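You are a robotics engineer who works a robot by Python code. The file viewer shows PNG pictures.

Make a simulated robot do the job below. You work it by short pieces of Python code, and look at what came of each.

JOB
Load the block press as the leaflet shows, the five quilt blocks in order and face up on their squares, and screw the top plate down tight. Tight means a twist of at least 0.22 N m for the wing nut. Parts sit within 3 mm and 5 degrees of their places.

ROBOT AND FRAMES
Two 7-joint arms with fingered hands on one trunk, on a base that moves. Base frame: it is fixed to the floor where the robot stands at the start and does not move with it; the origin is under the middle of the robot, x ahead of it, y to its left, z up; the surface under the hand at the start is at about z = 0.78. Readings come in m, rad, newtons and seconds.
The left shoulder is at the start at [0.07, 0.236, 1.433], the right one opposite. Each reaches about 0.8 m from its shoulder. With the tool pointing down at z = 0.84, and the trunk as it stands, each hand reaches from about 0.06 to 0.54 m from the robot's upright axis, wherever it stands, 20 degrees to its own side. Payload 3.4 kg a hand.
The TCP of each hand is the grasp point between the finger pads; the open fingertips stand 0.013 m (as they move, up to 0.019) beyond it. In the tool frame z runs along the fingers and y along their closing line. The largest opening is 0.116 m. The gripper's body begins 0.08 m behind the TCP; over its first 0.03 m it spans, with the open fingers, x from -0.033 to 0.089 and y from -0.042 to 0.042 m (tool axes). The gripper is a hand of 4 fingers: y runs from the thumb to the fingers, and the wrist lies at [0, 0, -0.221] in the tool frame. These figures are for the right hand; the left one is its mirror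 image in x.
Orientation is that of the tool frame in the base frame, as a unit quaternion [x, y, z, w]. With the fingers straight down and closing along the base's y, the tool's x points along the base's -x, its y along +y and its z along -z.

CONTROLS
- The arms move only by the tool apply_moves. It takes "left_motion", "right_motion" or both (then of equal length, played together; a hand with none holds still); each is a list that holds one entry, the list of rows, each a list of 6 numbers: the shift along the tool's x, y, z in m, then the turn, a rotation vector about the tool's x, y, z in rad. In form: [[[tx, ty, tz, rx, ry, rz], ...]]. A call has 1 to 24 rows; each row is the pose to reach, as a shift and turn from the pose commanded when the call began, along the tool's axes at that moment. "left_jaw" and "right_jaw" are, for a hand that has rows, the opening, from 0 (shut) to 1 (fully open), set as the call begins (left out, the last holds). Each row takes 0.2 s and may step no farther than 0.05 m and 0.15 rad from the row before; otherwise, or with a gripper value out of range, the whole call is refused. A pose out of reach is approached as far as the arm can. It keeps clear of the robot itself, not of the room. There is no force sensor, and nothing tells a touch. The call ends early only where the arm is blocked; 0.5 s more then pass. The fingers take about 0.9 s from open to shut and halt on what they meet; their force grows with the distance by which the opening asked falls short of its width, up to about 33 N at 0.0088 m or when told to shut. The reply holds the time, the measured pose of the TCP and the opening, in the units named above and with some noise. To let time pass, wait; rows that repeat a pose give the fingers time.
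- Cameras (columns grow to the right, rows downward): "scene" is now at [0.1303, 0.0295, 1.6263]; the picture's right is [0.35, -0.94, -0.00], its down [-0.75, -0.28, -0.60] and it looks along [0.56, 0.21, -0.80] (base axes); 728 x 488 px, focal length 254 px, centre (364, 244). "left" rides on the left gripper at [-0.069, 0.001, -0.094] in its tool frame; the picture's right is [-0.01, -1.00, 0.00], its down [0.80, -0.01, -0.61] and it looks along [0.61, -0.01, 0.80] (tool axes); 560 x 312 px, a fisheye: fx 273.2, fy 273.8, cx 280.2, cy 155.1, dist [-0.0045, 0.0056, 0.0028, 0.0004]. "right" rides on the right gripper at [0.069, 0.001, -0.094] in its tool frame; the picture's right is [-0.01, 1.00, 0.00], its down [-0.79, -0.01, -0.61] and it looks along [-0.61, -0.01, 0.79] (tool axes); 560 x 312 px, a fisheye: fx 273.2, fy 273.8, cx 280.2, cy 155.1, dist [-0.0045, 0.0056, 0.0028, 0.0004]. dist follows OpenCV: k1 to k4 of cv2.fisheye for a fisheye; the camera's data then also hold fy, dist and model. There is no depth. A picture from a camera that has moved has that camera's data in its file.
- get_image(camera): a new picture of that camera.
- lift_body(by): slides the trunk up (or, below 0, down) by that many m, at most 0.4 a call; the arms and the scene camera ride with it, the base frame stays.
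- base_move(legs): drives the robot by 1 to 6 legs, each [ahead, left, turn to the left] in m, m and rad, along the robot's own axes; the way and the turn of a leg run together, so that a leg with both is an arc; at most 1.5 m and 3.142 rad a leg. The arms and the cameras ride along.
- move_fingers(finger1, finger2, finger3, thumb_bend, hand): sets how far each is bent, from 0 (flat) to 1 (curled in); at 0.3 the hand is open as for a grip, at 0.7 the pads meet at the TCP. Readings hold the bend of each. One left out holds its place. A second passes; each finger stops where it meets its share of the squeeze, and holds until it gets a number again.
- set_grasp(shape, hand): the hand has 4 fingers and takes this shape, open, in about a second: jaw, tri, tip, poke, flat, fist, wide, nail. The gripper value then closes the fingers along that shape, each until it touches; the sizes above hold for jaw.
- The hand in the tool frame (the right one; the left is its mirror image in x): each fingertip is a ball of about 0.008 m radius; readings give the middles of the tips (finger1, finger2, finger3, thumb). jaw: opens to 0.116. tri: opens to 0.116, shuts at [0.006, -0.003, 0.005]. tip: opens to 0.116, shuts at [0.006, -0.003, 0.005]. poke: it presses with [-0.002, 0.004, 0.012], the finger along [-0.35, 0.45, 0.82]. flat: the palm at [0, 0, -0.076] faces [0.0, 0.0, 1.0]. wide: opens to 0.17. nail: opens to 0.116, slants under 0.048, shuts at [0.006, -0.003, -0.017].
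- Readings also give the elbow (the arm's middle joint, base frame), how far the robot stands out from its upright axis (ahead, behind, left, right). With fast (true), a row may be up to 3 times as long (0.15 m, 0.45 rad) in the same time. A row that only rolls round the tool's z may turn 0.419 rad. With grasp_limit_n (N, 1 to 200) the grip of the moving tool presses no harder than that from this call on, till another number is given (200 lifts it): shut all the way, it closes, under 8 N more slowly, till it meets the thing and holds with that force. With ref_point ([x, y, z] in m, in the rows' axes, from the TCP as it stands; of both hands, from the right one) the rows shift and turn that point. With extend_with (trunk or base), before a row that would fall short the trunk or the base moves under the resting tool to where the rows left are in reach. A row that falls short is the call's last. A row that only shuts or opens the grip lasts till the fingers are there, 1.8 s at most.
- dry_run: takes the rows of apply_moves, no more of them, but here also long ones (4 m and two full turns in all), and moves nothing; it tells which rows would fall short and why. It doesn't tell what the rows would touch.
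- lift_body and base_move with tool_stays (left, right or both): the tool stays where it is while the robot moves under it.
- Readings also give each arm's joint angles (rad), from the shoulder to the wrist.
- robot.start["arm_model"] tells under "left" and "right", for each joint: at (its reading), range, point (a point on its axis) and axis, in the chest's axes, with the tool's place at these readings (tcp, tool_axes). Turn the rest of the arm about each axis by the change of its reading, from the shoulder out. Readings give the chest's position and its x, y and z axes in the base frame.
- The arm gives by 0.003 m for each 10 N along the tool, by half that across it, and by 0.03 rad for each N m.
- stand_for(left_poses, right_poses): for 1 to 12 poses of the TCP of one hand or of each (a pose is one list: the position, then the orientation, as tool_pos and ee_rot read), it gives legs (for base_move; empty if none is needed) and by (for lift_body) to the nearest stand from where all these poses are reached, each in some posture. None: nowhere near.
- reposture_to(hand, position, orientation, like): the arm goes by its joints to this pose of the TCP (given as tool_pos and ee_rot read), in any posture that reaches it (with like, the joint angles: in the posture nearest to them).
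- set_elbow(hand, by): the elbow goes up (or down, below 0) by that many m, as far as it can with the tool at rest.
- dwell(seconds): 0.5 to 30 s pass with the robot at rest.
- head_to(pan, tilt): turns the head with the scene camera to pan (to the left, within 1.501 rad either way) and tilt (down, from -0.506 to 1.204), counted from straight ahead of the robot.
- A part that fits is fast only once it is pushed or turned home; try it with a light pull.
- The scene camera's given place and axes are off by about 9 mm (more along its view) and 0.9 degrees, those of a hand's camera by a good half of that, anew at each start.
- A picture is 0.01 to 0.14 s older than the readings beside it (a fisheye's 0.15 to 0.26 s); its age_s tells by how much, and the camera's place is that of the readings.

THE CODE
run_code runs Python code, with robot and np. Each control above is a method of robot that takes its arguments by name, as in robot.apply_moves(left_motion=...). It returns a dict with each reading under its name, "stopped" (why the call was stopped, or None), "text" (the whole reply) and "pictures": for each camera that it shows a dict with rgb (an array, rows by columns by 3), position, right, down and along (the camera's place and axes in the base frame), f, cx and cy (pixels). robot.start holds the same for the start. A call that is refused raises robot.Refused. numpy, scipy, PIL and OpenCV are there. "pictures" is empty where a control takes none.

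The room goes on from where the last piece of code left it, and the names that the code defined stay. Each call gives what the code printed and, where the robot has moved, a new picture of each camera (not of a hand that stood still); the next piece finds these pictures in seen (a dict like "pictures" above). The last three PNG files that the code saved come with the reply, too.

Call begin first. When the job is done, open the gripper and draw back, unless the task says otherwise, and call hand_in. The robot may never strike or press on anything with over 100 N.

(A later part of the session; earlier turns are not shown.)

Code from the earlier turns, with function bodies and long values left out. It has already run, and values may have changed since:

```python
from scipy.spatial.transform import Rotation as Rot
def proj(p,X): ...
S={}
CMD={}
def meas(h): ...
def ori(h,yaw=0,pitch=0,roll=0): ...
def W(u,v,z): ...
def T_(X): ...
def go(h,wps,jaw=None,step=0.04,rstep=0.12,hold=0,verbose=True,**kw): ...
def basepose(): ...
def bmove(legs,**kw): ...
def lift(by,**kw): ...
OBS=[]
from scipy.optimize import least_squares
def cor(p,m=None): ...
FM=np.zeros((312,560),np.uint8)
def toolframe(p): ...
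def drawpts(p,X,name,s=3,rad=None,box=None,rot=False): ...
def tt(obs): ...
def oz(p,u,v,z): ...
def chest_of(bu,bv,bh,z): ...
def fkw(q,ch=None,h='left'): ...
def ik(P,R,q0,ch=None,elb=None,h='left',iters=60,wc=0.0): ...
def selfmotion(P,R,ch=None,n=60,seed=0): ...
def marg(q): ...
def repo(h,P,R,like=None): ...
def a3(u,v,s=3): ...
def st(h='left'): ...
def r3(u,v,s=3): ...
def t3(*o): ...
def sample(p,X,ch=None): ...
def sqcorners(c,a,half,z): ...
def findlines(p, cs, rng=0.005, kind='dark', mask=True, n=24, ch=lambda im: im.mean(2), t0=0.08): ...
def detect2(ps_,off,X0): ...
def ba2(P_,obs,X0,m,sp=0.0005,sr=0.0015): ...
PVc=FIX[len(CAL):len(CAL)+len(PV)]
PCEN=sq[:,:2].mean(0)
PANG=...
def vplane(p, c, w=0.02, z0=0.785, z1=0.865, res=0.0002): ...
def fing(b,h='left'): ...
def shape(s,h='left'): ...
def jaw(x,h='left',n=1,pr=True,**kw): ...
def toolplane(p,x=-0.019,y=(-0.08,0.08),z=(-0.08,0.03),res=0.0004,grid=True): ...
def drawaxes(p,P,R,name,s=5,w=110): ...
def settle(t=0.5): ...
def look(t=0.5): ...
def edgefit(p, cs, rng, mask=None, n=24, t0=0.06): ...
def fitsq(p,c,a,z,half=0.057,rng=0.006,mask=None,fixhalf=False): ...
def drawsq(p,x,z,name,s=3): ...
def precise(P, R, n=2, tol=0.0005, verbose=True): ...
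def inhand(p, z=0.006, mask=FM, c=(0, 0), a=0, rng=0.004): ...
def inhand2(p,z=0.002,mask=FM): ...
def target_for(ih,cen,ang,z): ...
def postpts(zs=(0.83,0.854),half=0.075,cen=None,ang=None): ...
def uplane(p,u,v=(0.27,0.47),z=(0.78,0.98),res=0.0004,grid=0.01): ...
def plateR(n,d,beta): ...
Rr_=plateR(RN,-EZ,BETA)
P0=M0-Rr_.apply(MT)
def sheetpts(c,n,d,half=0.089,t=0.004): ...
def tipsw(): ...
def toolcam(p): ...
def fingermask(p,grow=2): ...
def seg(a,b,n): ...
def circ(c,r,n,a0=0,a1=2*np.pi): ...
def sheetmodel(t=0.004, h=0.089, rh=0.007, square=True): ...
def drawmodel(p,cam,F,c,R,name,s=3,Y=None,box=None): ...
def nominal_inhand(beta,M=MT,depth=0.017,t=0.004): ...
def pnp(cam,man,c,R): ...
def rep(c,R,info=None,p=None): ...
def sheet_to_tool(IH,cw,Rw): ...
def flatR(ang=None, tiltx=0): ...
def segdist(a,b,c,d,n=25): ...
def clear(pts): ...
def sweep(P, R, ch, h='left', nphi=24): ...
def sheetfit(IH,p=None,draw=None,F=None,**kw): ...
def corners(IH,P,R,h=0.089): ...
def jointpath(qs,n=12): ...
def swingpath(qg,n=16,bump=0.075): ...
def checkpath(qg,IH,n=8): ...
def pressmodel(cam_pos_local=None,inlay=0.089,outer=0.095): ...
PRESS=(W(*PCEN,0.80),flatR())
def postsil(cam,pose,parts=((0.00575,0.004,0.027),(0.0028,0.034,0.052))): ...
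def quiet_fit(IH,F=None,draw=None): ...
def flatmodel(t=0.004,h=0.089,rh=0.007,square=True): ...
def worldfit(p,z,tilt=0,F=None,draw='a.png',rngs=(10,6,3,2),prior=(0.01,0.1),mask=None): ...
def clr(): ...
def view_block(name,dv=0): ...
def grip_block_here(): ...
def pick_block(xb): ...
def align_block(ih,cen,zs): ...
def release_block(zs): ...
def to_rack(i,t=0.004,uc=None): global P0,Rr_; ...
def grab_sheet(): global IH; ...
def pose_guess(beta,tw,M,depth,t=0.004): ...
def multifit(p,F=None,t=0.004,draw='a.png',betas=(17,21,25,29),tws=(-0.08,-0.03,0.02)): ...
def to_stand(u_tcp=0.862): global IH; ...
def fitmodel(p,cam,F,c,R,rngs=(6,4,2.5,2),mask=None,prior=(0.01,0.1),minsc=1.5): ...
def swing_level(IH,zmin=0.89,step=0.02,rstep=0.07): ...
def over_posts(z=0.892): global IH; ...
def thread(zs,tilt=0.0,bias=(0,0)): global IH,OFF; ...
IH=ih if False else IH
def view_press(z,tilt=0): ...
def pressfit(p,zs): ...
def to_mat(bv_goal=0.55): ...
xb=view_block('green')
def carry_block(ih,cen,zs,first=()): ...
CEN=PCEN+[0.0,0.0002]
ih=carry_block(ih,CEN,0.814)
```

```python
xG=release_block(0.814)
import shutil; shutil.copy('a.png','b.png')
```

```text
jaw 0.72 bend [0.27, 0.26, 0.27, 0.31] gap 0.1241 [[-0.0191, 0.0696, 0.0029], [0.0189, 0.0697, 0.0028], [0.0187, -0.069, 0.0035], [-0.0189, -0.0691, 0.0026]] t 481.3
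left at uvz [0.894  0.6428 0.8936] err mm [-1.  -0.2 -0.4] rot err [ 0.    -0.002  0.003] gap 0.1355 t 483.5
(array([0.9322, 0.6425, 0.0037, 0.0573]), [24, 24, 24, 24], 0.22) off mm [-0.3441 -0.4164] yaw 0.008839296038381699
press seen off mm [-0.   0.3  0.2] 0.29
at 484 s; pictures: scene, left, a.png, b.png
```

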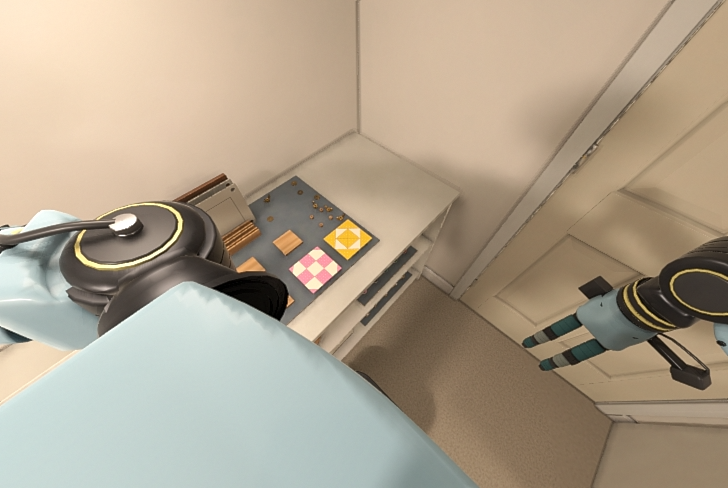

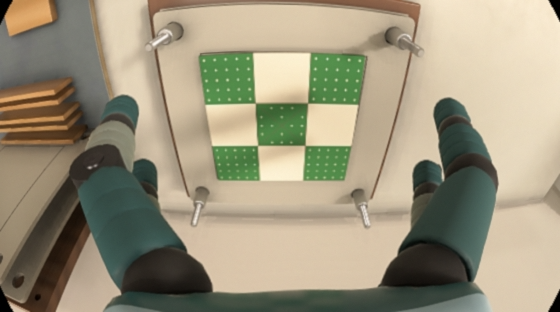

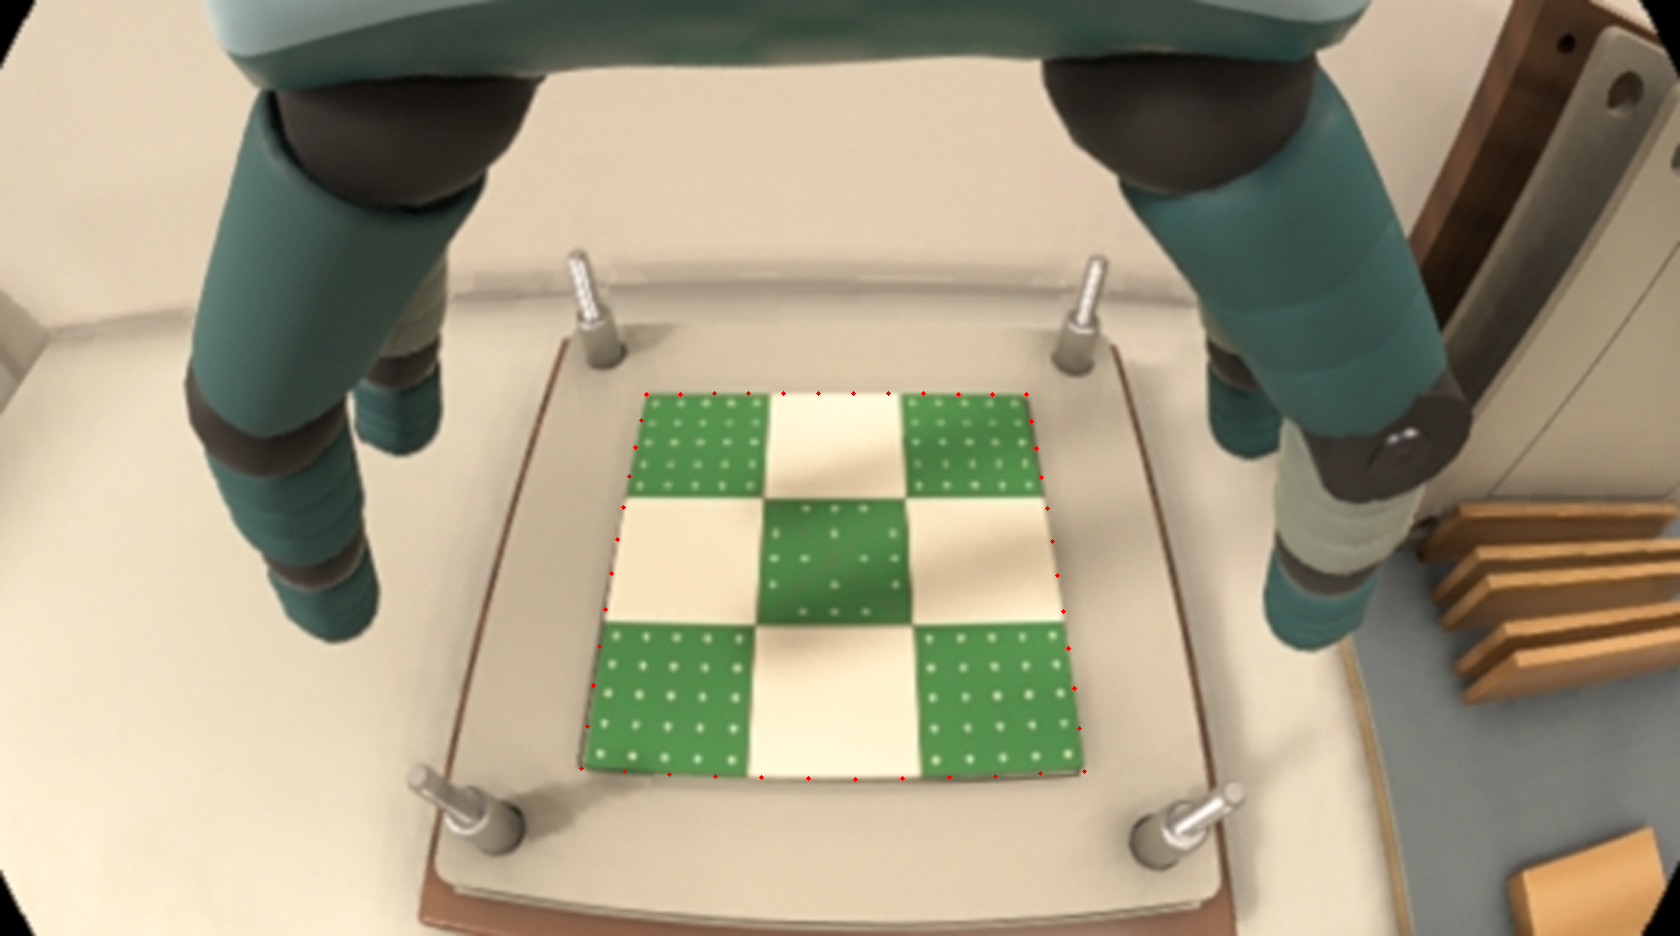

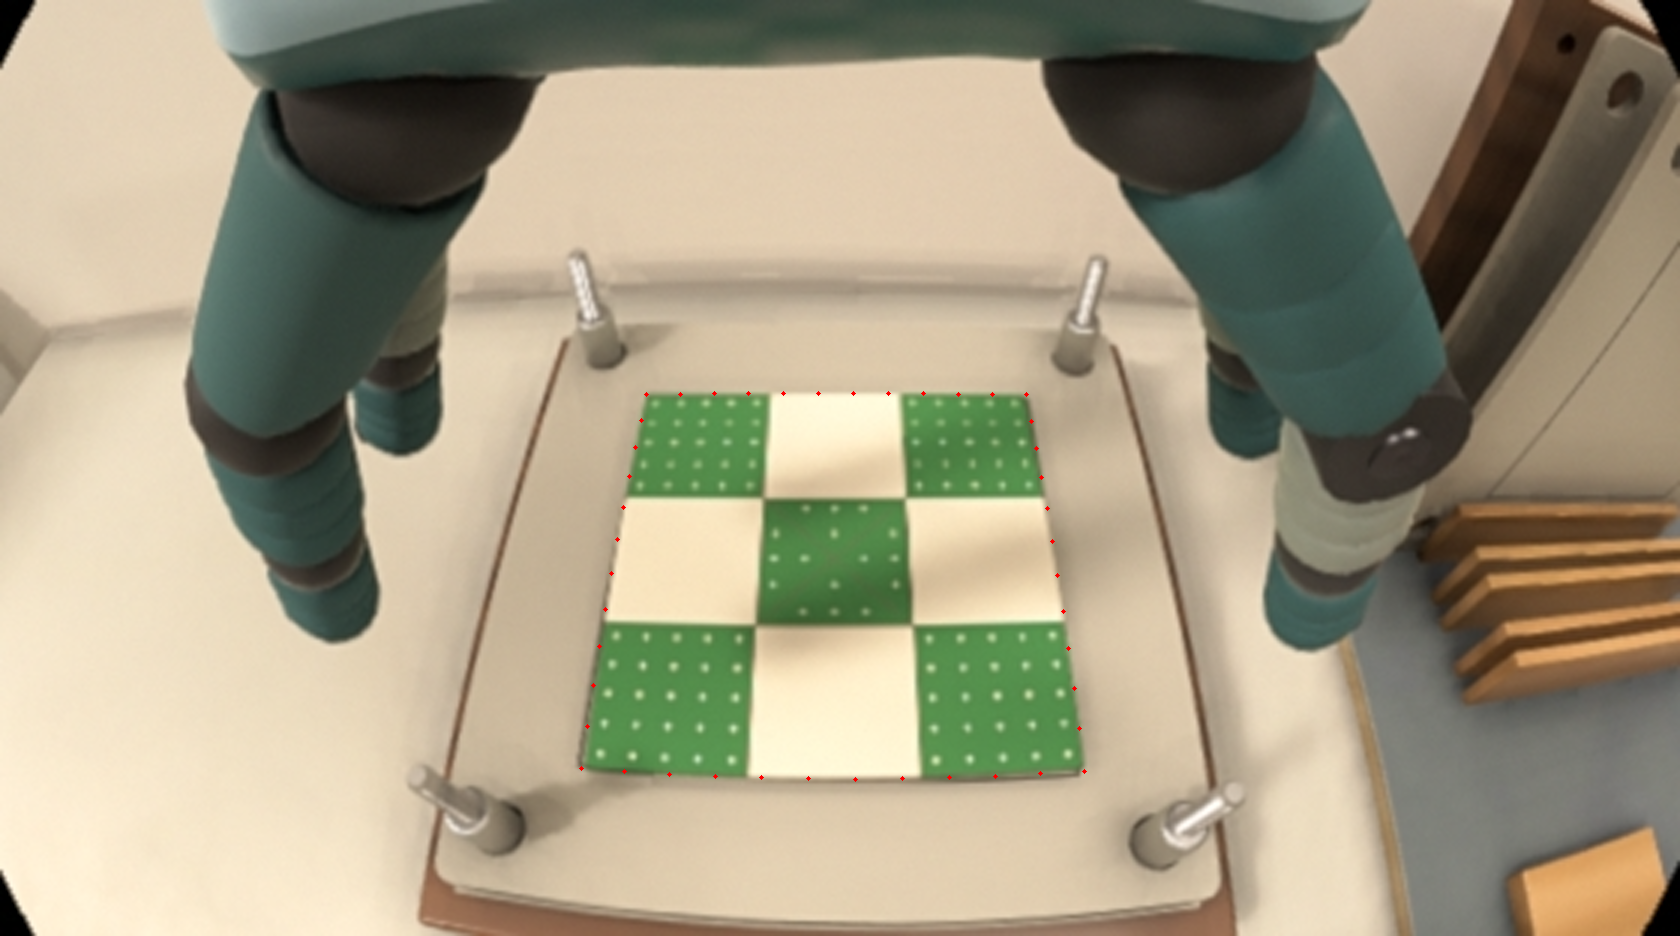

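```python
def pressfit(p,zs,draw=None):
    parts=((0.00575,zs-0.8+0.004,0.027),(0.0028,0.034,0.052)) if zs<0.818 else ((0.0028,max(0.034,zs-0.8+0.003),0.052),)
    F=postsil(cor(p),PRESS,parts=parts)
    c,R,info=fitmodel(p,cor(p),F,*PRESS,rngs=(4,3,2),mask=FM,prior=(0.001,0.01)); print('press seen off mm',np.round(T_(c-PRESS[0])*1e3,1),'mrad',np.round(T_((R*PRESS[1].inv()).as_rotvec())*1e3,1),info['med'],info['n']); return c,R
pressfit(OBS[-1],0.814)
for q in PVc[1:4]: pressfit(q,0.80)
to_rack(2)
```

```text
press seen off mm [ 1.4 -4.5  0.3] mrad [-13.  -33.2  40.4] 0.46 115
press seen off mm [-1.   0.4  0. ] mrad [31.3 86.5 -4.1] 0.35 72
press seen off mm [0.2 0.5 0. ] mrad [-4.1  1.3 -6.9] 0.22 112
press seen off mm [ 0.2  0.2 -0. ] mrad [-4.2 -1.  -1.9] 0.34 111
left at uvz [0.8996 0.6024 1.0291] err mm [-0.4  2.4 -0.9] rot err [ 0.    -0.002  0.003] gap 0.1355 t 485.6
jaw bend [0.3, 0.29, 0.29, 0.29] gap 0.1159 [[-0.0194, 0.0656, 0.0038], [0.0196, 0.0663, 0.0038], [0.018, -0.0671, 0.0039], [-0.0195, -0.0668, 0.0048]]
chest [0.2499 0.5448 1.407 ]
base u,v,h [ 0.256   0.6607 -1.586 ] t 491.8
bend [0.66, 0.66, 0.6, 0.6] gap 0.0217 [[-0.0181, 0.0142, 0.0053], [0.0184, 0.0135, 0.0045], [0.0187, -0.0227, 0.0048], [-0.0188, -0.0235, 0.0037]]
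left at uvz [0.9393 0.3696 0.9802] err mm [-0.7  0.5  2. ] rot err [-0.003  0.004 -0.   ] gap 0.0215 t 498.9
q [0.463, 1.618, -1.318, 1.468, 1.025, -0.75, -1.246] elbow [0.7644 0.5705 1.3996] chest z 1.4104
[[0.9296 0.3877 0.9687]
 [0.9293 0.3512 0.9699]
 [0.9615 0.3505 0.9865]
 [0.9622 0.388  0.9877]]
at 499 s; pictures: scene, right, left, a.png
```

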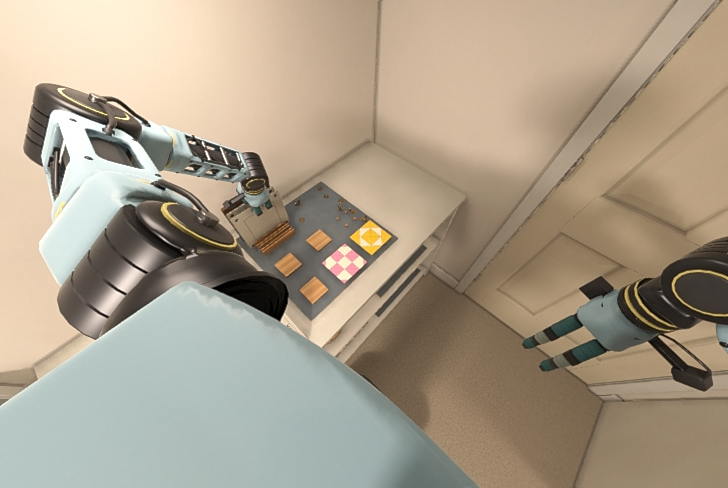

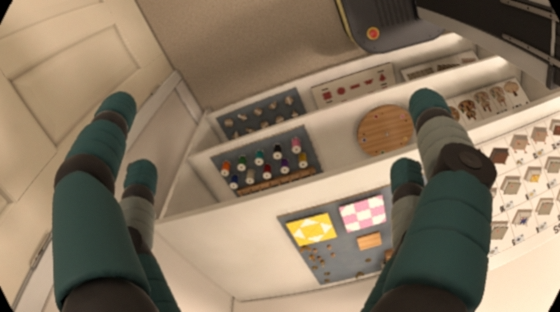

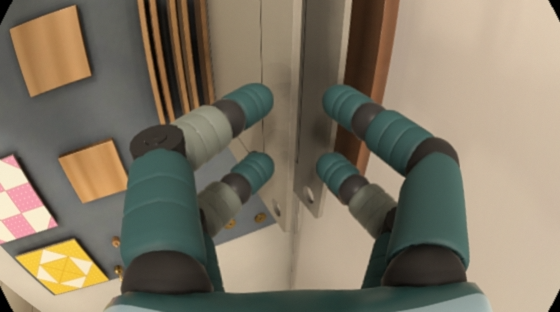

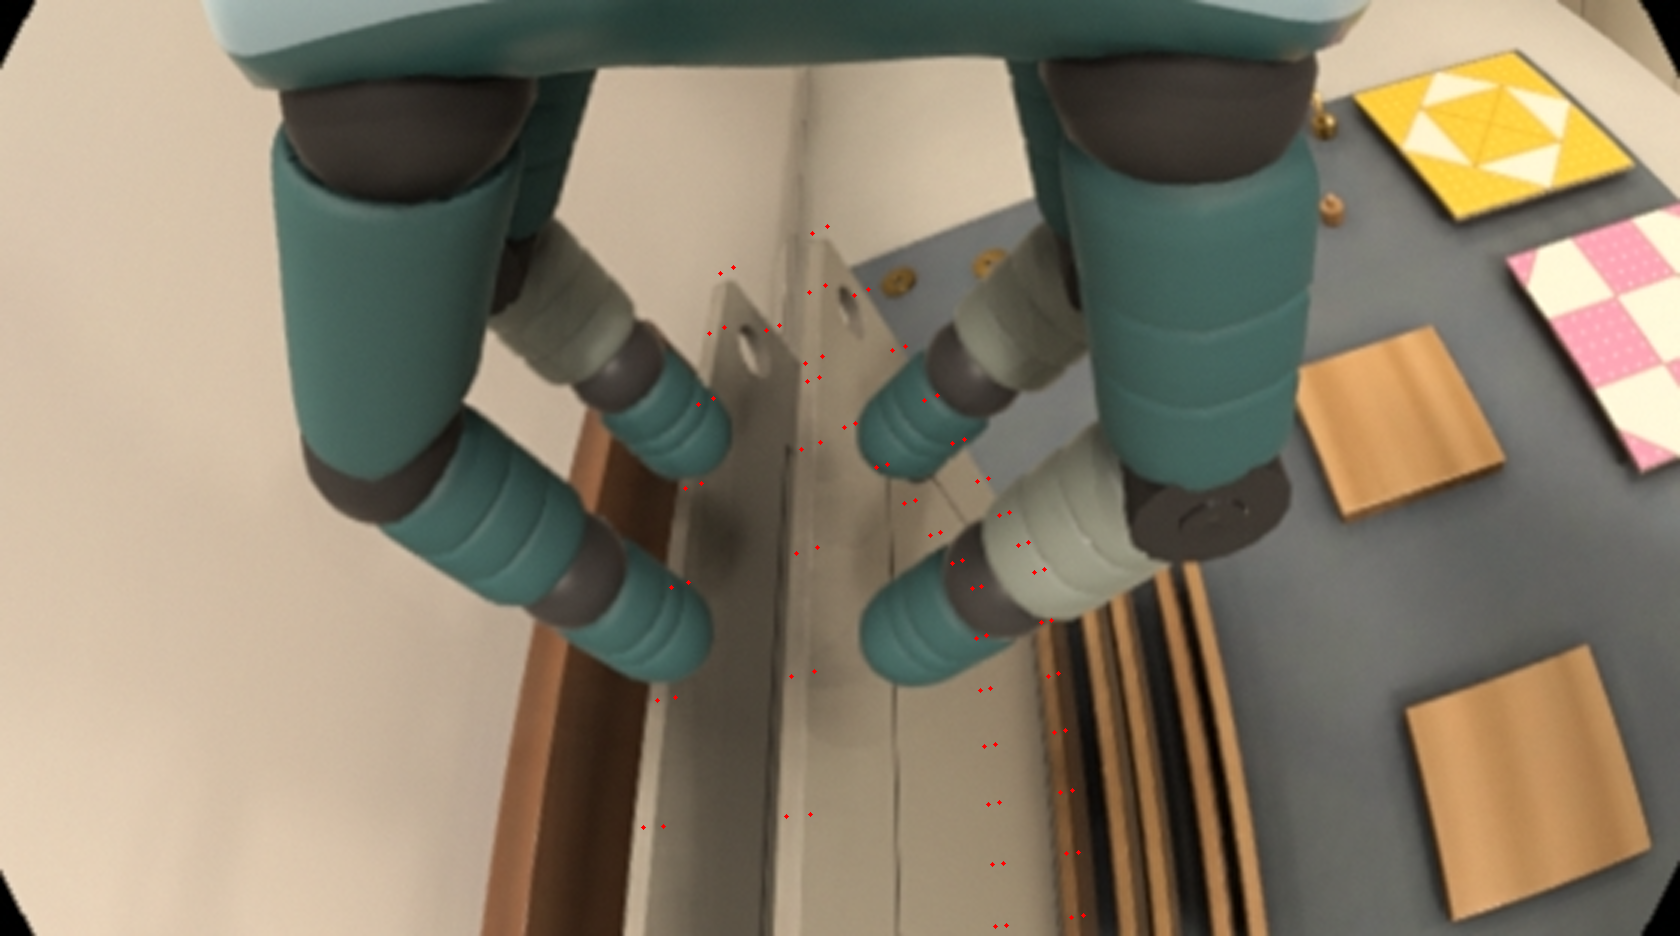

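```python
def grab_sheet(th=0.705):
    global IH
    go('left',[(P0+W(0.002,0,0.024),Rr_,0.005),(P0+W(0.0015,0,-0.001),Rr_,0.005)],hold=1); print(tipsw())
    fing([0.74,0.74,0.625,0.625])
    go('left',[(P0+W(0.0035,0,-0.001),Rr_)],hold=1,verbose=False)
    fing([0.775,0.775,None,None]); fing([None,None,0.74,th]); settle(1.0); print(S['left_bend'],S['left_fingertips']); print(tipsw())
    go('left',[(CMD['left'][0]+W(0,0,0.030),None,0.006),(CMD['left'][0]+W(-0.004,0,0.037),None,0.006)],hold=1)
    IH=multifit(look(),betas=(19,22,25,28),tws=(-0.07,-0.035,0.0)); print(S['left_bend'],S['left_fingertips'],corners(IH,*meas('left')))
P0=P0+W(0.001,0,0)
grab_sheet()
```

```text
left at uvz [0.9407 0.3706 0.9473] err mm [0.1 1.5 2.1] rot err [-0.003  0.004 -0.   ] gap 0.0215 t 501.4
[[0.9308 0.3888 0.9359]
 [0.9305 0.3524 0.9371]
 [0.9627 0.3516 0.9537]
 [0.9634 0.3891 0.9549]]
bend [0.74, 0.74, 0.62, 0.62] gap 0.0063 [[-0.0191, 0.0016, 0.0005], [0.0188, 0.0016, 0.0011], [0.0185, -0.0202, 0.0045], [-0.0201, -0.0198, 0.0042]]
bend [0.78, 0.78, 0.61, 0.63] gap 0.0033 [[-0.0192, -0.0056, -0.004], [0.0186, -0.0049, -0.0041], [0.0185, -0.0202, 0.0045], [-0.0192, -0.0201, 0.0059]]
bend [0.75, 0.76, 0.66, 0.7] gap 0.0005 [[-0.0185, 0.0, -0.0013], [0.0187, -0.0007, -0.0027], [0.0188, -0.0148, 0.0059], [-0.0192, -0.0117, 0.0071]]
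[0.77, 0.76, 0.65, 0.69] [[-0.0192, -0.002, -0.0041], [0.0195, -0.0021, -0.0023], [0.0196, -0.0157, 0.0047], [-0.0185, -0.0143, 0.0074]]
[[0.941  0.3893 0.9523]
 [0.9413 0.3505 0.9509]
 [0.9566 0.3502 0.951 ]
 [0.9572 0.3883 0.9478]]
left at uvz [0.9374 0.3701 0.9849] err mm [-1.1  1.   2.7] rot err [-0.003 -0.003 -0.005] gap 0.0008 t 507.8
in hand: pinch-edge mid [-0.0005 -0.016  -0.0164] beta 24.0 x axis [ 0.9995 -0.0223  0.0207]
{'n': 189, 'med': 0.2, 'per': {0: (18, -0.26), 1: (9, -0.1), 2: (16, 0.1), 3: (12, 0.01), 4: (44, -0.08), 5: (30, 0.21), 6: (18, 0.02), 7: (27, 0.02), 8: (15, 0.68)}, 'sd': array([0.0002, 0.    , 0.0002, 0.0007, 0.0024, 0.0005])}
world centre [0.9481 0.3715 0.9172] n [-0.9974 -0.0116 -0.0716] x [ 0.012  -0.9999 -0.0049]
[0.77, 0.77, 0.64, 0.69] [[-0.0186, -0.0028, -0.0042], [0.0186, -0.0025, -0.0045], [0.0189, -0.0163, 0.006], [-0.0185, -0.0143, 0.0074]] [[0.9428 0.2814 1.0057]
 [0.9555 0.2826 0.8282]
 [0.9536 0.4606 0.8294]
 [0.9408 0.4593 1.0069]]
at 508 s; pictures: scene, left, a.png
```

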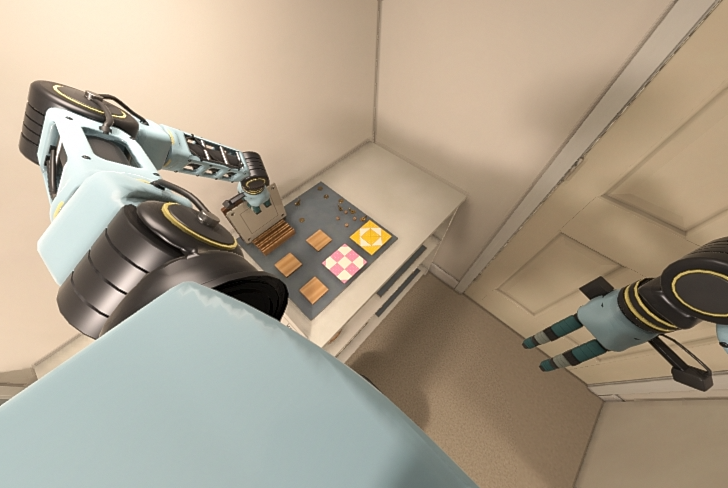

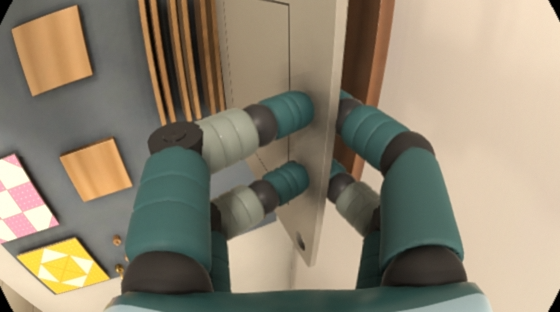

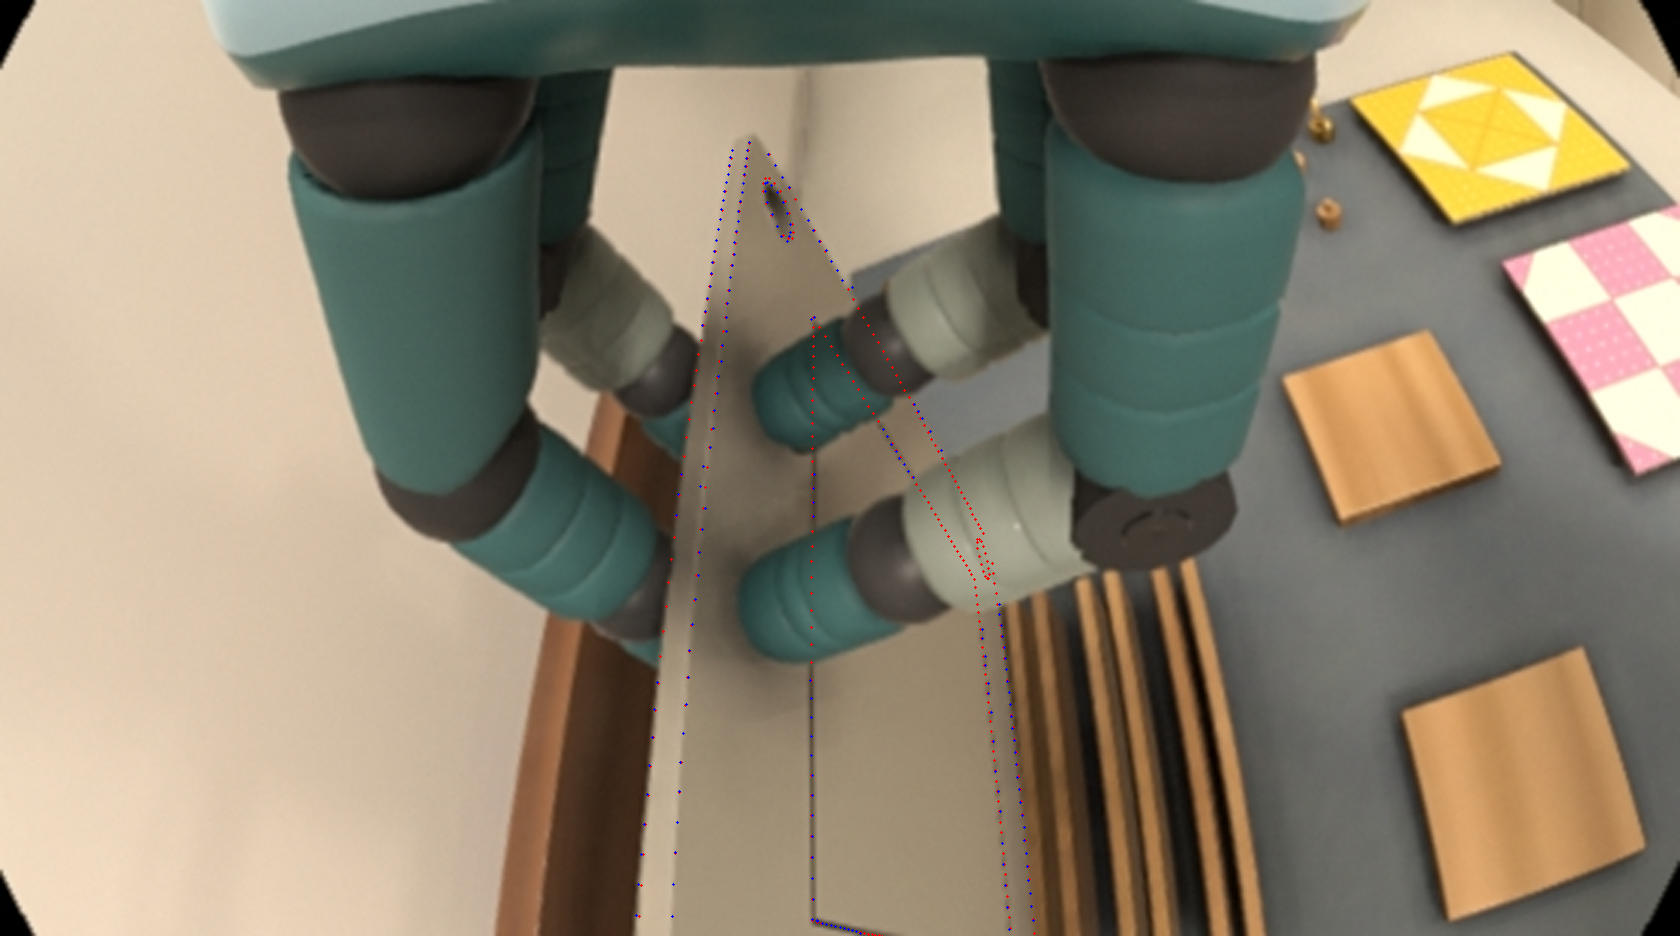

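```python
cand=[p for p in OBS if 'P' in p and abs(T_(p['P'])[0]-0.895)<0.004 and abs(T_(p['P'])[1]-0.643)<0.003]
print(len(cand),[T_(p['P']) for p in cand])
def fit_tips(p,pix,z=None):
    L=np.array([[0.075,0.075],[0.075,-0.075],[-0.075,0.075],[-0.075,-0.075]]); Y=np.array([r3(*x) for x in pix])
    def f(x):
        R=Rot.from_euler('z',x[2]); X=[W(*(np.r_[x[:2],x[3]]+R.apply([a,b,0]))) for a,b in L]
        return np.r_[(proj(cor(p),X)-Y).ravel(),0 if z is None else (x[3]-z)*1e3]
    s=least_squares(f,[*PCEN,PANG,0.855],x_scale=1e-3); print(s.x,np.round(s.fun,1)); return s.x
for p,pix in zip(cand,([(568,231),(1099,231),(401,757),(1249,768)],[(561,245),(1097,243),(402,780),(1249,785)],[(577,256),(1098,262),(420,777),(1234,793)])): fit_tips(p,pix)
```

```text
3 [array([0.8933, 0.6436, 0.885 ]), array([0.8971, 0.6426, 0.8858]), array([0.8938, 0.6431, 0.8936])]
[ 0.9332  0.6431 -0.0065  0.8555] [ 0.1  0.6 -0.   0.1 -0.3 -0.3  0.3 -0.1  0. ]
[ 0.9337  0.6427 -0.0073  0.8551] [-0.5  0.3  0.3  0.1  0.1 -0.3  0.1  0.   0. ]
[ 0.9324  0.643  -0.0072  0.8556] [-0.1 -0.2 -0.3  0.6 -0.1 -0.2  0.3 -0.   0. ]
at 508 s; pictures: none, as the robot has not moved
```

```python
PCEN=np.array([0.9328,0.6430]); PANG=-0.0065; PRESS=(W(*PCEN,0.80),flatR())
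def postpts(zs=(0.83,0.8555),half=0.075,cen=None,ang=None):
    return np.array([W(*x) for z in zs for x in sqcorners(PCEN if cen is None else cen,PANG if ang is None else ang,half,z)])
to_stand()
ok=swing_level(IH)
IH=multifit(look(),betas=(14,17,20,23),tws=(-0.05,-0.02)); print(S['left_bend'],S['left_fingertips'])
```

```text
left at uvz [0.8608 0.3704 1.0513] err mm [-1.2  1.2  1.3] rot err [-0.001 -0.002 -0.004] gap 0.0008 t 511.1
q [0.492, 1.845, -1.232, 1.932, 0.965, -0.976, -1.049] elbow [0.7631 0.597  1.4555] chest z 1.4093
base u,v,h [ 0.255   0.8467 -1.583 ] t 513.5
base u,v,h [ 0.2506  1.0338 -1.579 ] t 515.9
q [0.492, 1.845, -1.232, 1.932, 0.965, -0.977, -1.049] elbow [0.7563 0.9759 1.4573] chest z 1.4089
goal [ 0.4016  1.8347 -1.7926  1.5216  1.3386  1.0064  0.3276] 6.873391634700019e-09
[ 0.56  1.98 -1.33  1.95  1.18 -0.65 -0.89] [0.8455 0.7352 1.0625] 0.89
[ 0.63  1.98 -1.48  1.88  1.29 -0.3  -0.7 ] [0.8481 0.7193 1.0529] 0.89
[ 0.48  1.94 -1.52  1.78  1.43  0.13 -0.48] [0.8612 0.7074 1.0429] 0.913
[ 0.44  1.89 -1.65  1.66  1.4   0.54 -0.12] [0.8794 0.7106 1.0525] 0.973
[ 0.41  1.84 -1.78  1.54  1.35  0.95  0.26] [0.8819 0.728  1.0738] 1.057
q [0.396, 1.847, -1.796, 1.536, 1.339, 1.014, 0.319] elbow [0.7594 0.9805 1.4505] chest z 1.4094
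in hand: pinch-edge mid [-0.0005 -0.0176 -0.0159] beta 23.1 x axis [ 0.9996 -0.0241  0.0134]
{'n': 205, 'med': 0.22, 'per': {0: (18, -0.98), 1: (8, -0.31), 2: (34, 0.0), 3: (13, -0.0), 4: (39, 0.3), 5: (28, -0.32), 6: (24, 0.09), 7: (26, 0.09), 8: (15, 0.5)}, 'sd': array([0.0001, 0.    , 0.0002, 0.0006, 0.0021, 0.0005])}
world centre [0.8791 0.6687 1.0719] n [-0.0034 -0.0159  0.9999] x [ 1.     -0.0011  0.0034]
[0.78, 0.78, 0.63, 0.69] [[-0.019, -0.0047, -0.0041], [0.0189, -0.0061, -0.0057], [0.0186, -0.0171, 0.0057], [-0.019, -0.0141, 0.008]]
at 527 s; pictures: scene, right, left, a.png
```

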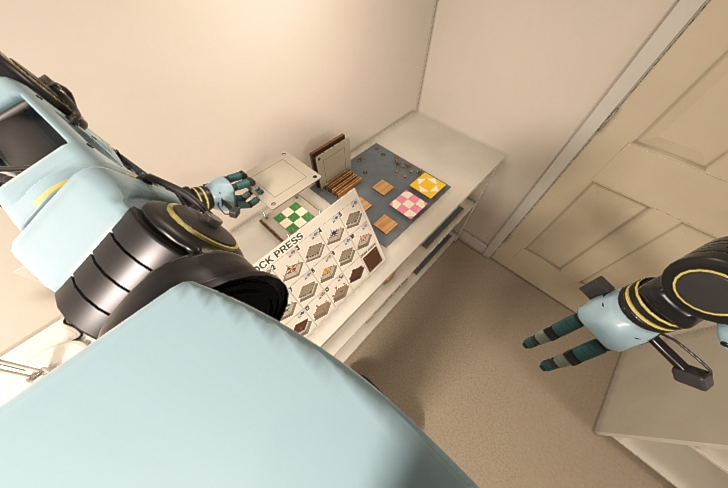

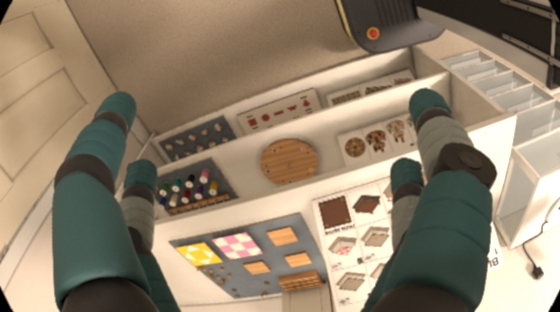

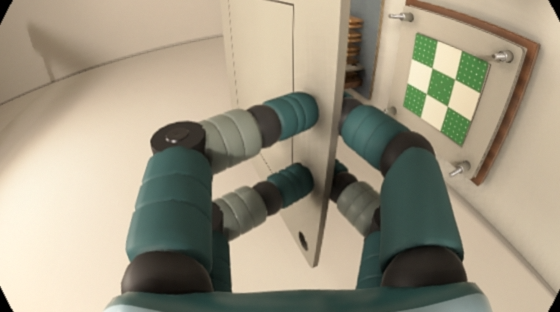

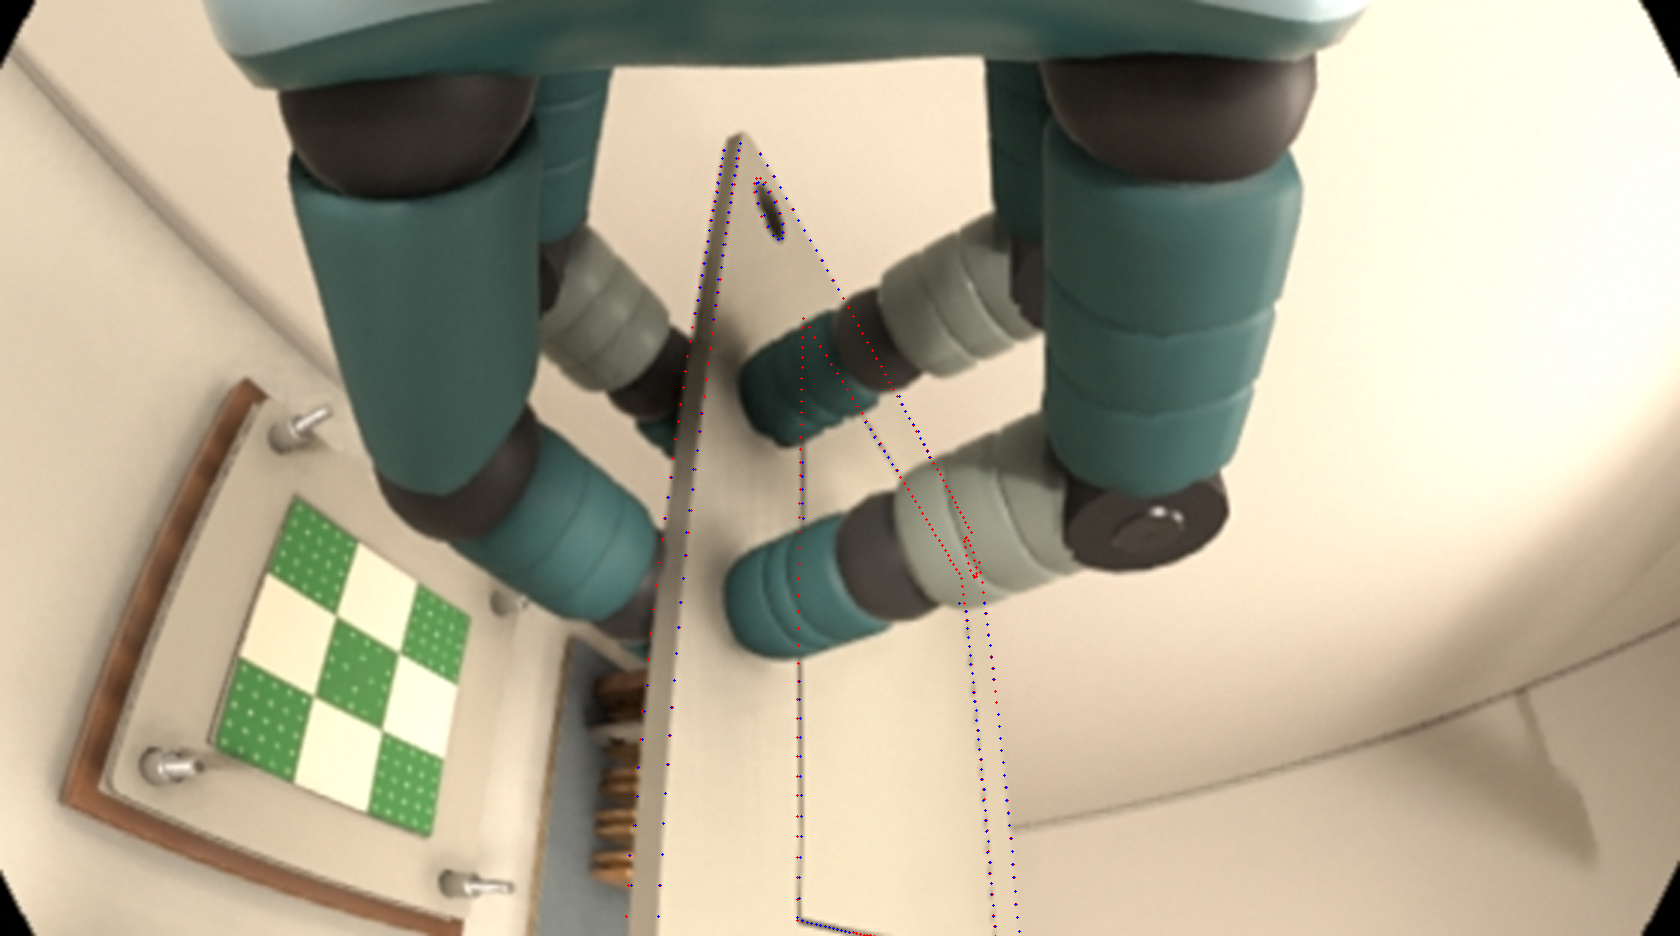

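```python
over_posts()
OFF=np.zeros(3)
ok=thread((0.872,0.860,0.850,0.843),bias=(0,0.0008)); T3a=OBS[-1]
drawpts(T3a,postpts(),'b.png',6,box=(240,200,360,290),rot=True)
if ok: ok=thread((0.839,0.8345),tilt=0.05,bias=(0,0.0008))
```

```text
left at uvz [0.9327 0.7127 1.0778] err mm [-0.9  2.3  0.4] rot err [-0.003 -0.    -0.002] gap 0.0008 t 528.9
q [0.389, 1.705, -1.758, 1.211, 1.251, 1.051, 0.541] elbow [0.7609 0.9686 1.4136] chest z 1.4094
chest [0.2535 1.0325 1.3225]
chest [0.2529 1.0307 1.2314]
q [0.374, 1.709, -1.744, 1.216, 1.257, 1.049, 0.538] elbow [0.7597 0.9677 1.2389] chest z 1.2314
in hand: pinch-edge mid [-0.0005 -0.0178 -0.0158] beta 23.1 x axis [ 0.9997 -0.0236  0.0116]
{'n': 199, 'med': 0.29, 'per': {0: (17, -0.97), 1: (8, -0.33), 2: (31, -0.23), 3: (13, 0.0), 4: (34, 0.3), 5: (23, -0.31), 6: (23, 0.16), 7: (25, -0.18), 8: (16, 0.55), 9: (9, 0.2)}, 'sd': array([0.0001, 0.    , 0.0002, 0.0006, 0.002 , 0.0006])}
world centre [0.9324 0.646  0.8934] n [-0.001   0.0048  1.    ] x [ 1.     -0.0058  0.001 ]
leaflet 0.158
z 0.8712 off mm [-0.7  0.5] yaw mrad 1.5 n [0.0007 0.0009] | moved in hand mm [ 0.  -0.   0.1] mrad [-0. -0.  0.] 0.29
z 0.8596 off mm [0.3 1.6] yaw mrad 3.2 n [0.0003 0.0013] | moved in hand mm [ 0.1 -0.   0.1] mrad [-0.  1.  0.] 0.29
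z 0.8498 off mm [0.1 0.7] yaw mrad 2.1 n [-0.0005  0.0013] | moved in hand mm [ 0.  -0.  -0.1] mrad [-0.  1. -0.] 0.28
z 0.8428 off mm [0.1 1.4] yaw mrad -2.1 n [ 0.0032 -0.0002] | moved in hand mm [-0.2 -0.1 -0.7] mrad [ 2. -4. -2.] 0.3
leaflet 0.128 [[0.9159 0.718  0.8471]
 [0.9533 0.7189 0.8474]
 [0.9534 0.7128 0.8328]
 [0.9157 0.7096 0.8337]]
z 0.8398 off mm [0.9 2.4] yaw mrad 1.2 n [-0.0022 -0.0429] | moved in hand mm [-0.1  0.5 -1. ] mrad [-8. -3. -5.] 0.26
z 0.8339 off mm [ 2. -3.] yaw mrad 3.6 n [-0.0365 -0.0236] | moved in hand mm [1.7 0.9 3.2] mrad [-25.  18.  28.] 0.16
contact?
at 542 s; pictures: scene, right, left, b.png, a.png
```

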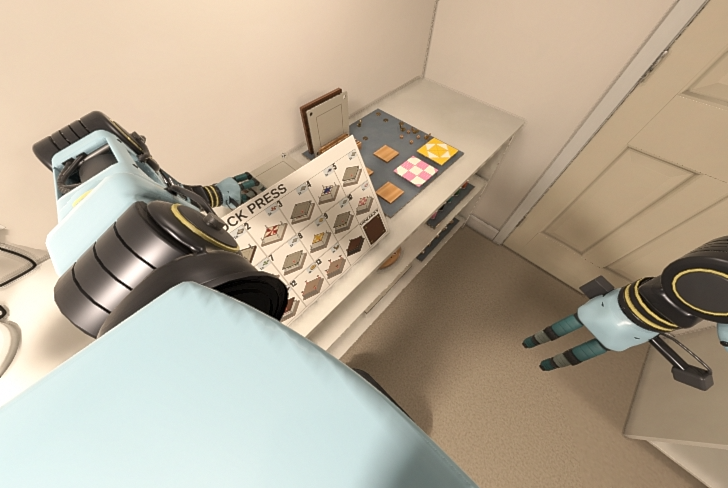

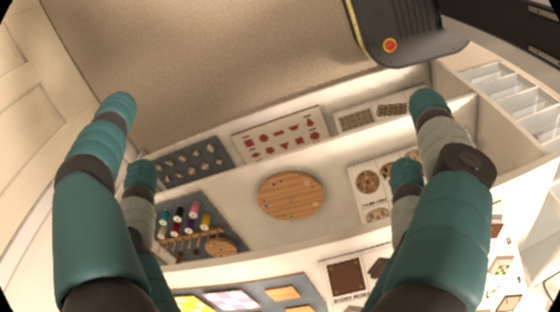

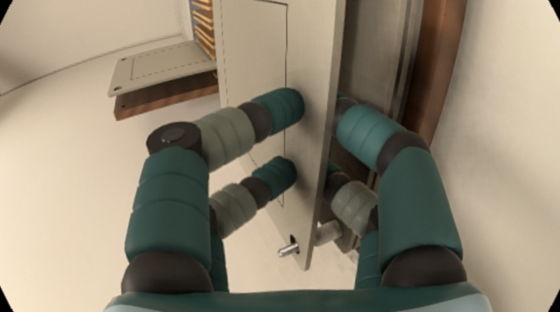

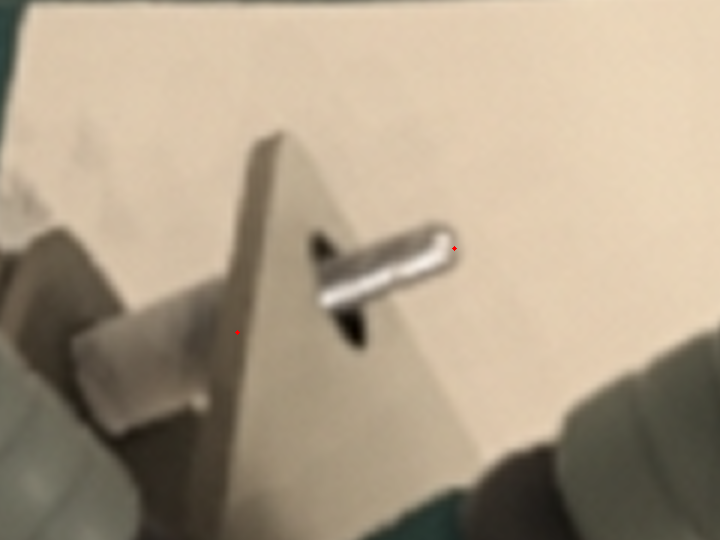

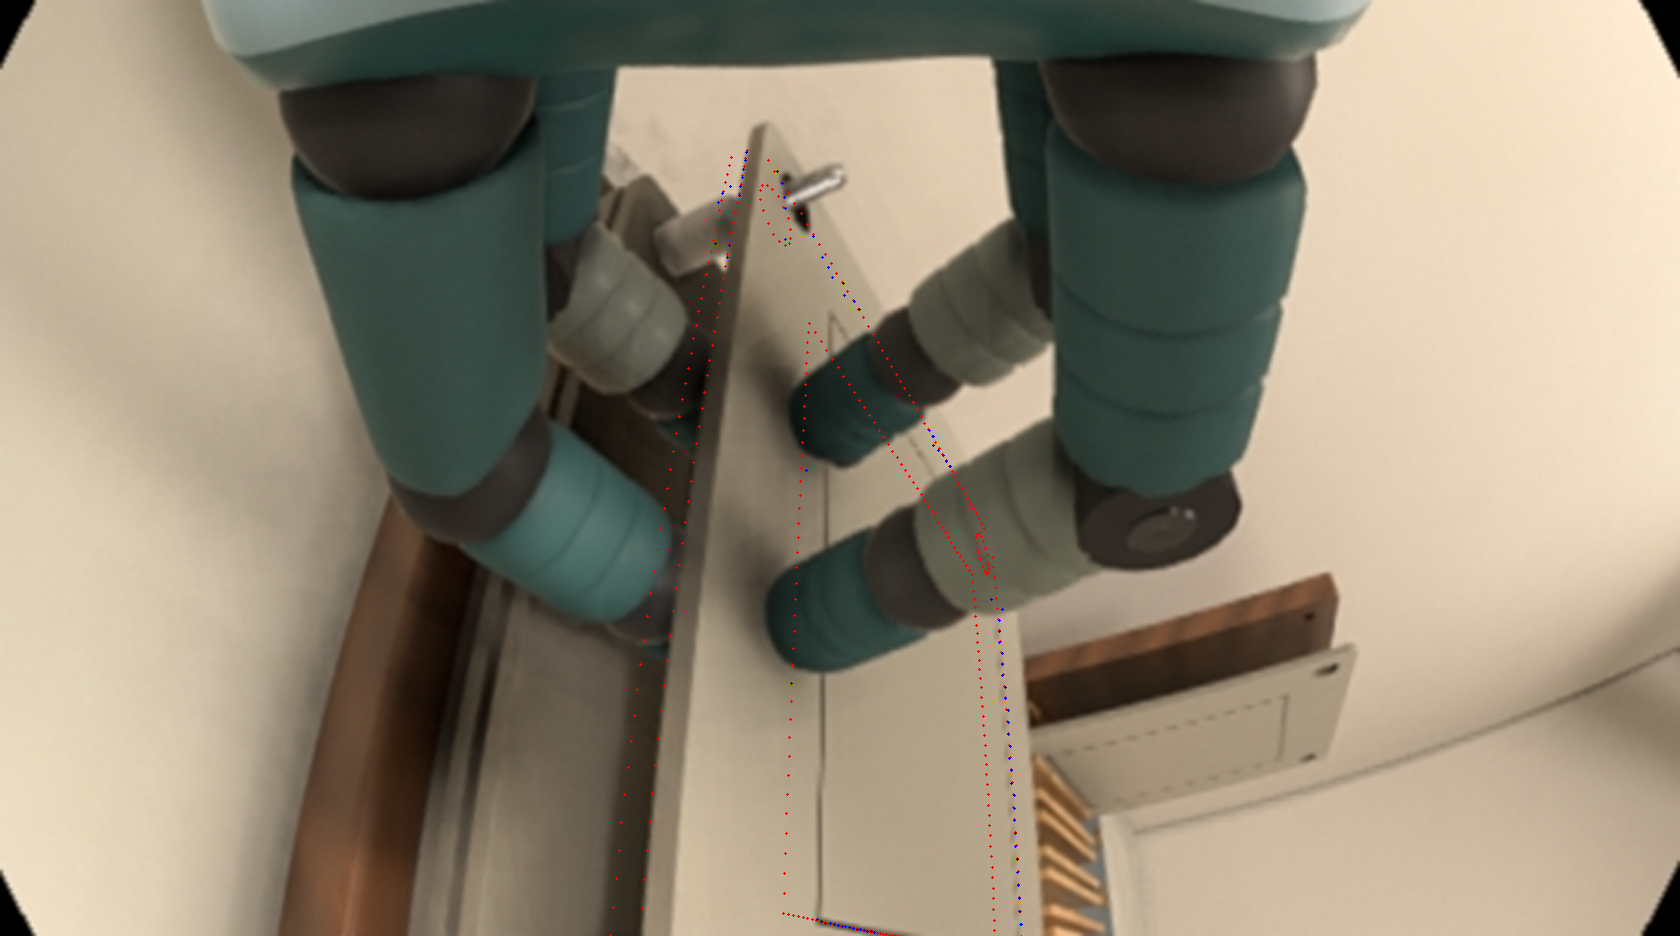

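```python
p=OBS[-1]; ihx=multifit(p,betas=(22,25,28),tws=(-0.03,0.0,0.03)); print(S['left_bend'],S['left_fingertips'],tipsw())
P,Rt=toolframe(p); print(T_(P+(Rt@(ihx[0]+ihx[1].apply([[0.075,0.075,-0.004],[0.075,-0.075,-0.004],[-0.075,-0.075,-0.004],[-0.075,0.075,-0.004]])).T).T))
```

```text
in hand: pinch-edge mid [-0.0007 -0.0145 -0.0169] beta 24.8 x axis [ 1.      0.0037 -0.0058]
{'n': 176, 'med': 0.2, 'per': {0: (20, -0.72), 1: (9, -0.4), 2: (32, -0.2), 3: (14, 0.0), 4: (32, 0.2), 5: (10, -0.3), 6: (25, 0.1), 7: (26, -0.11), 8: (8, 0.94)}, 'sd': array([0.0001, 0.    , 0.0003, 0.0008, 0.0022, 0.0006])}
world centre [0.9332 0.6429 0.8405] n [-0.0357 -0.0182  0.9992] x [ 0.9994 -0.0025  0.0357]
[0.74, 0.74, 0.66, 0.7] [[-0.0198, 0.0009, 0.0005], [0.0188, 0.0023, 0.0002], [0.0181, -0.0124, 0.0045], [-0.019, -0.0112, 0.007]] [[0.9147 0.7097 0.8457]
 [0.9532 0.7091 0.8483]
 [0.953  0.7116 0.8331]
 [0.9159 0.7091 0.832 ]]
[[1.0084 0.7177 0.8406]
 [1.0081 0.5678 0.8378]
 [0.8582 0.5681 0.8325]
 [0.8585 0.7181 0.8352]]
at 542 s; pictures: a.png
```

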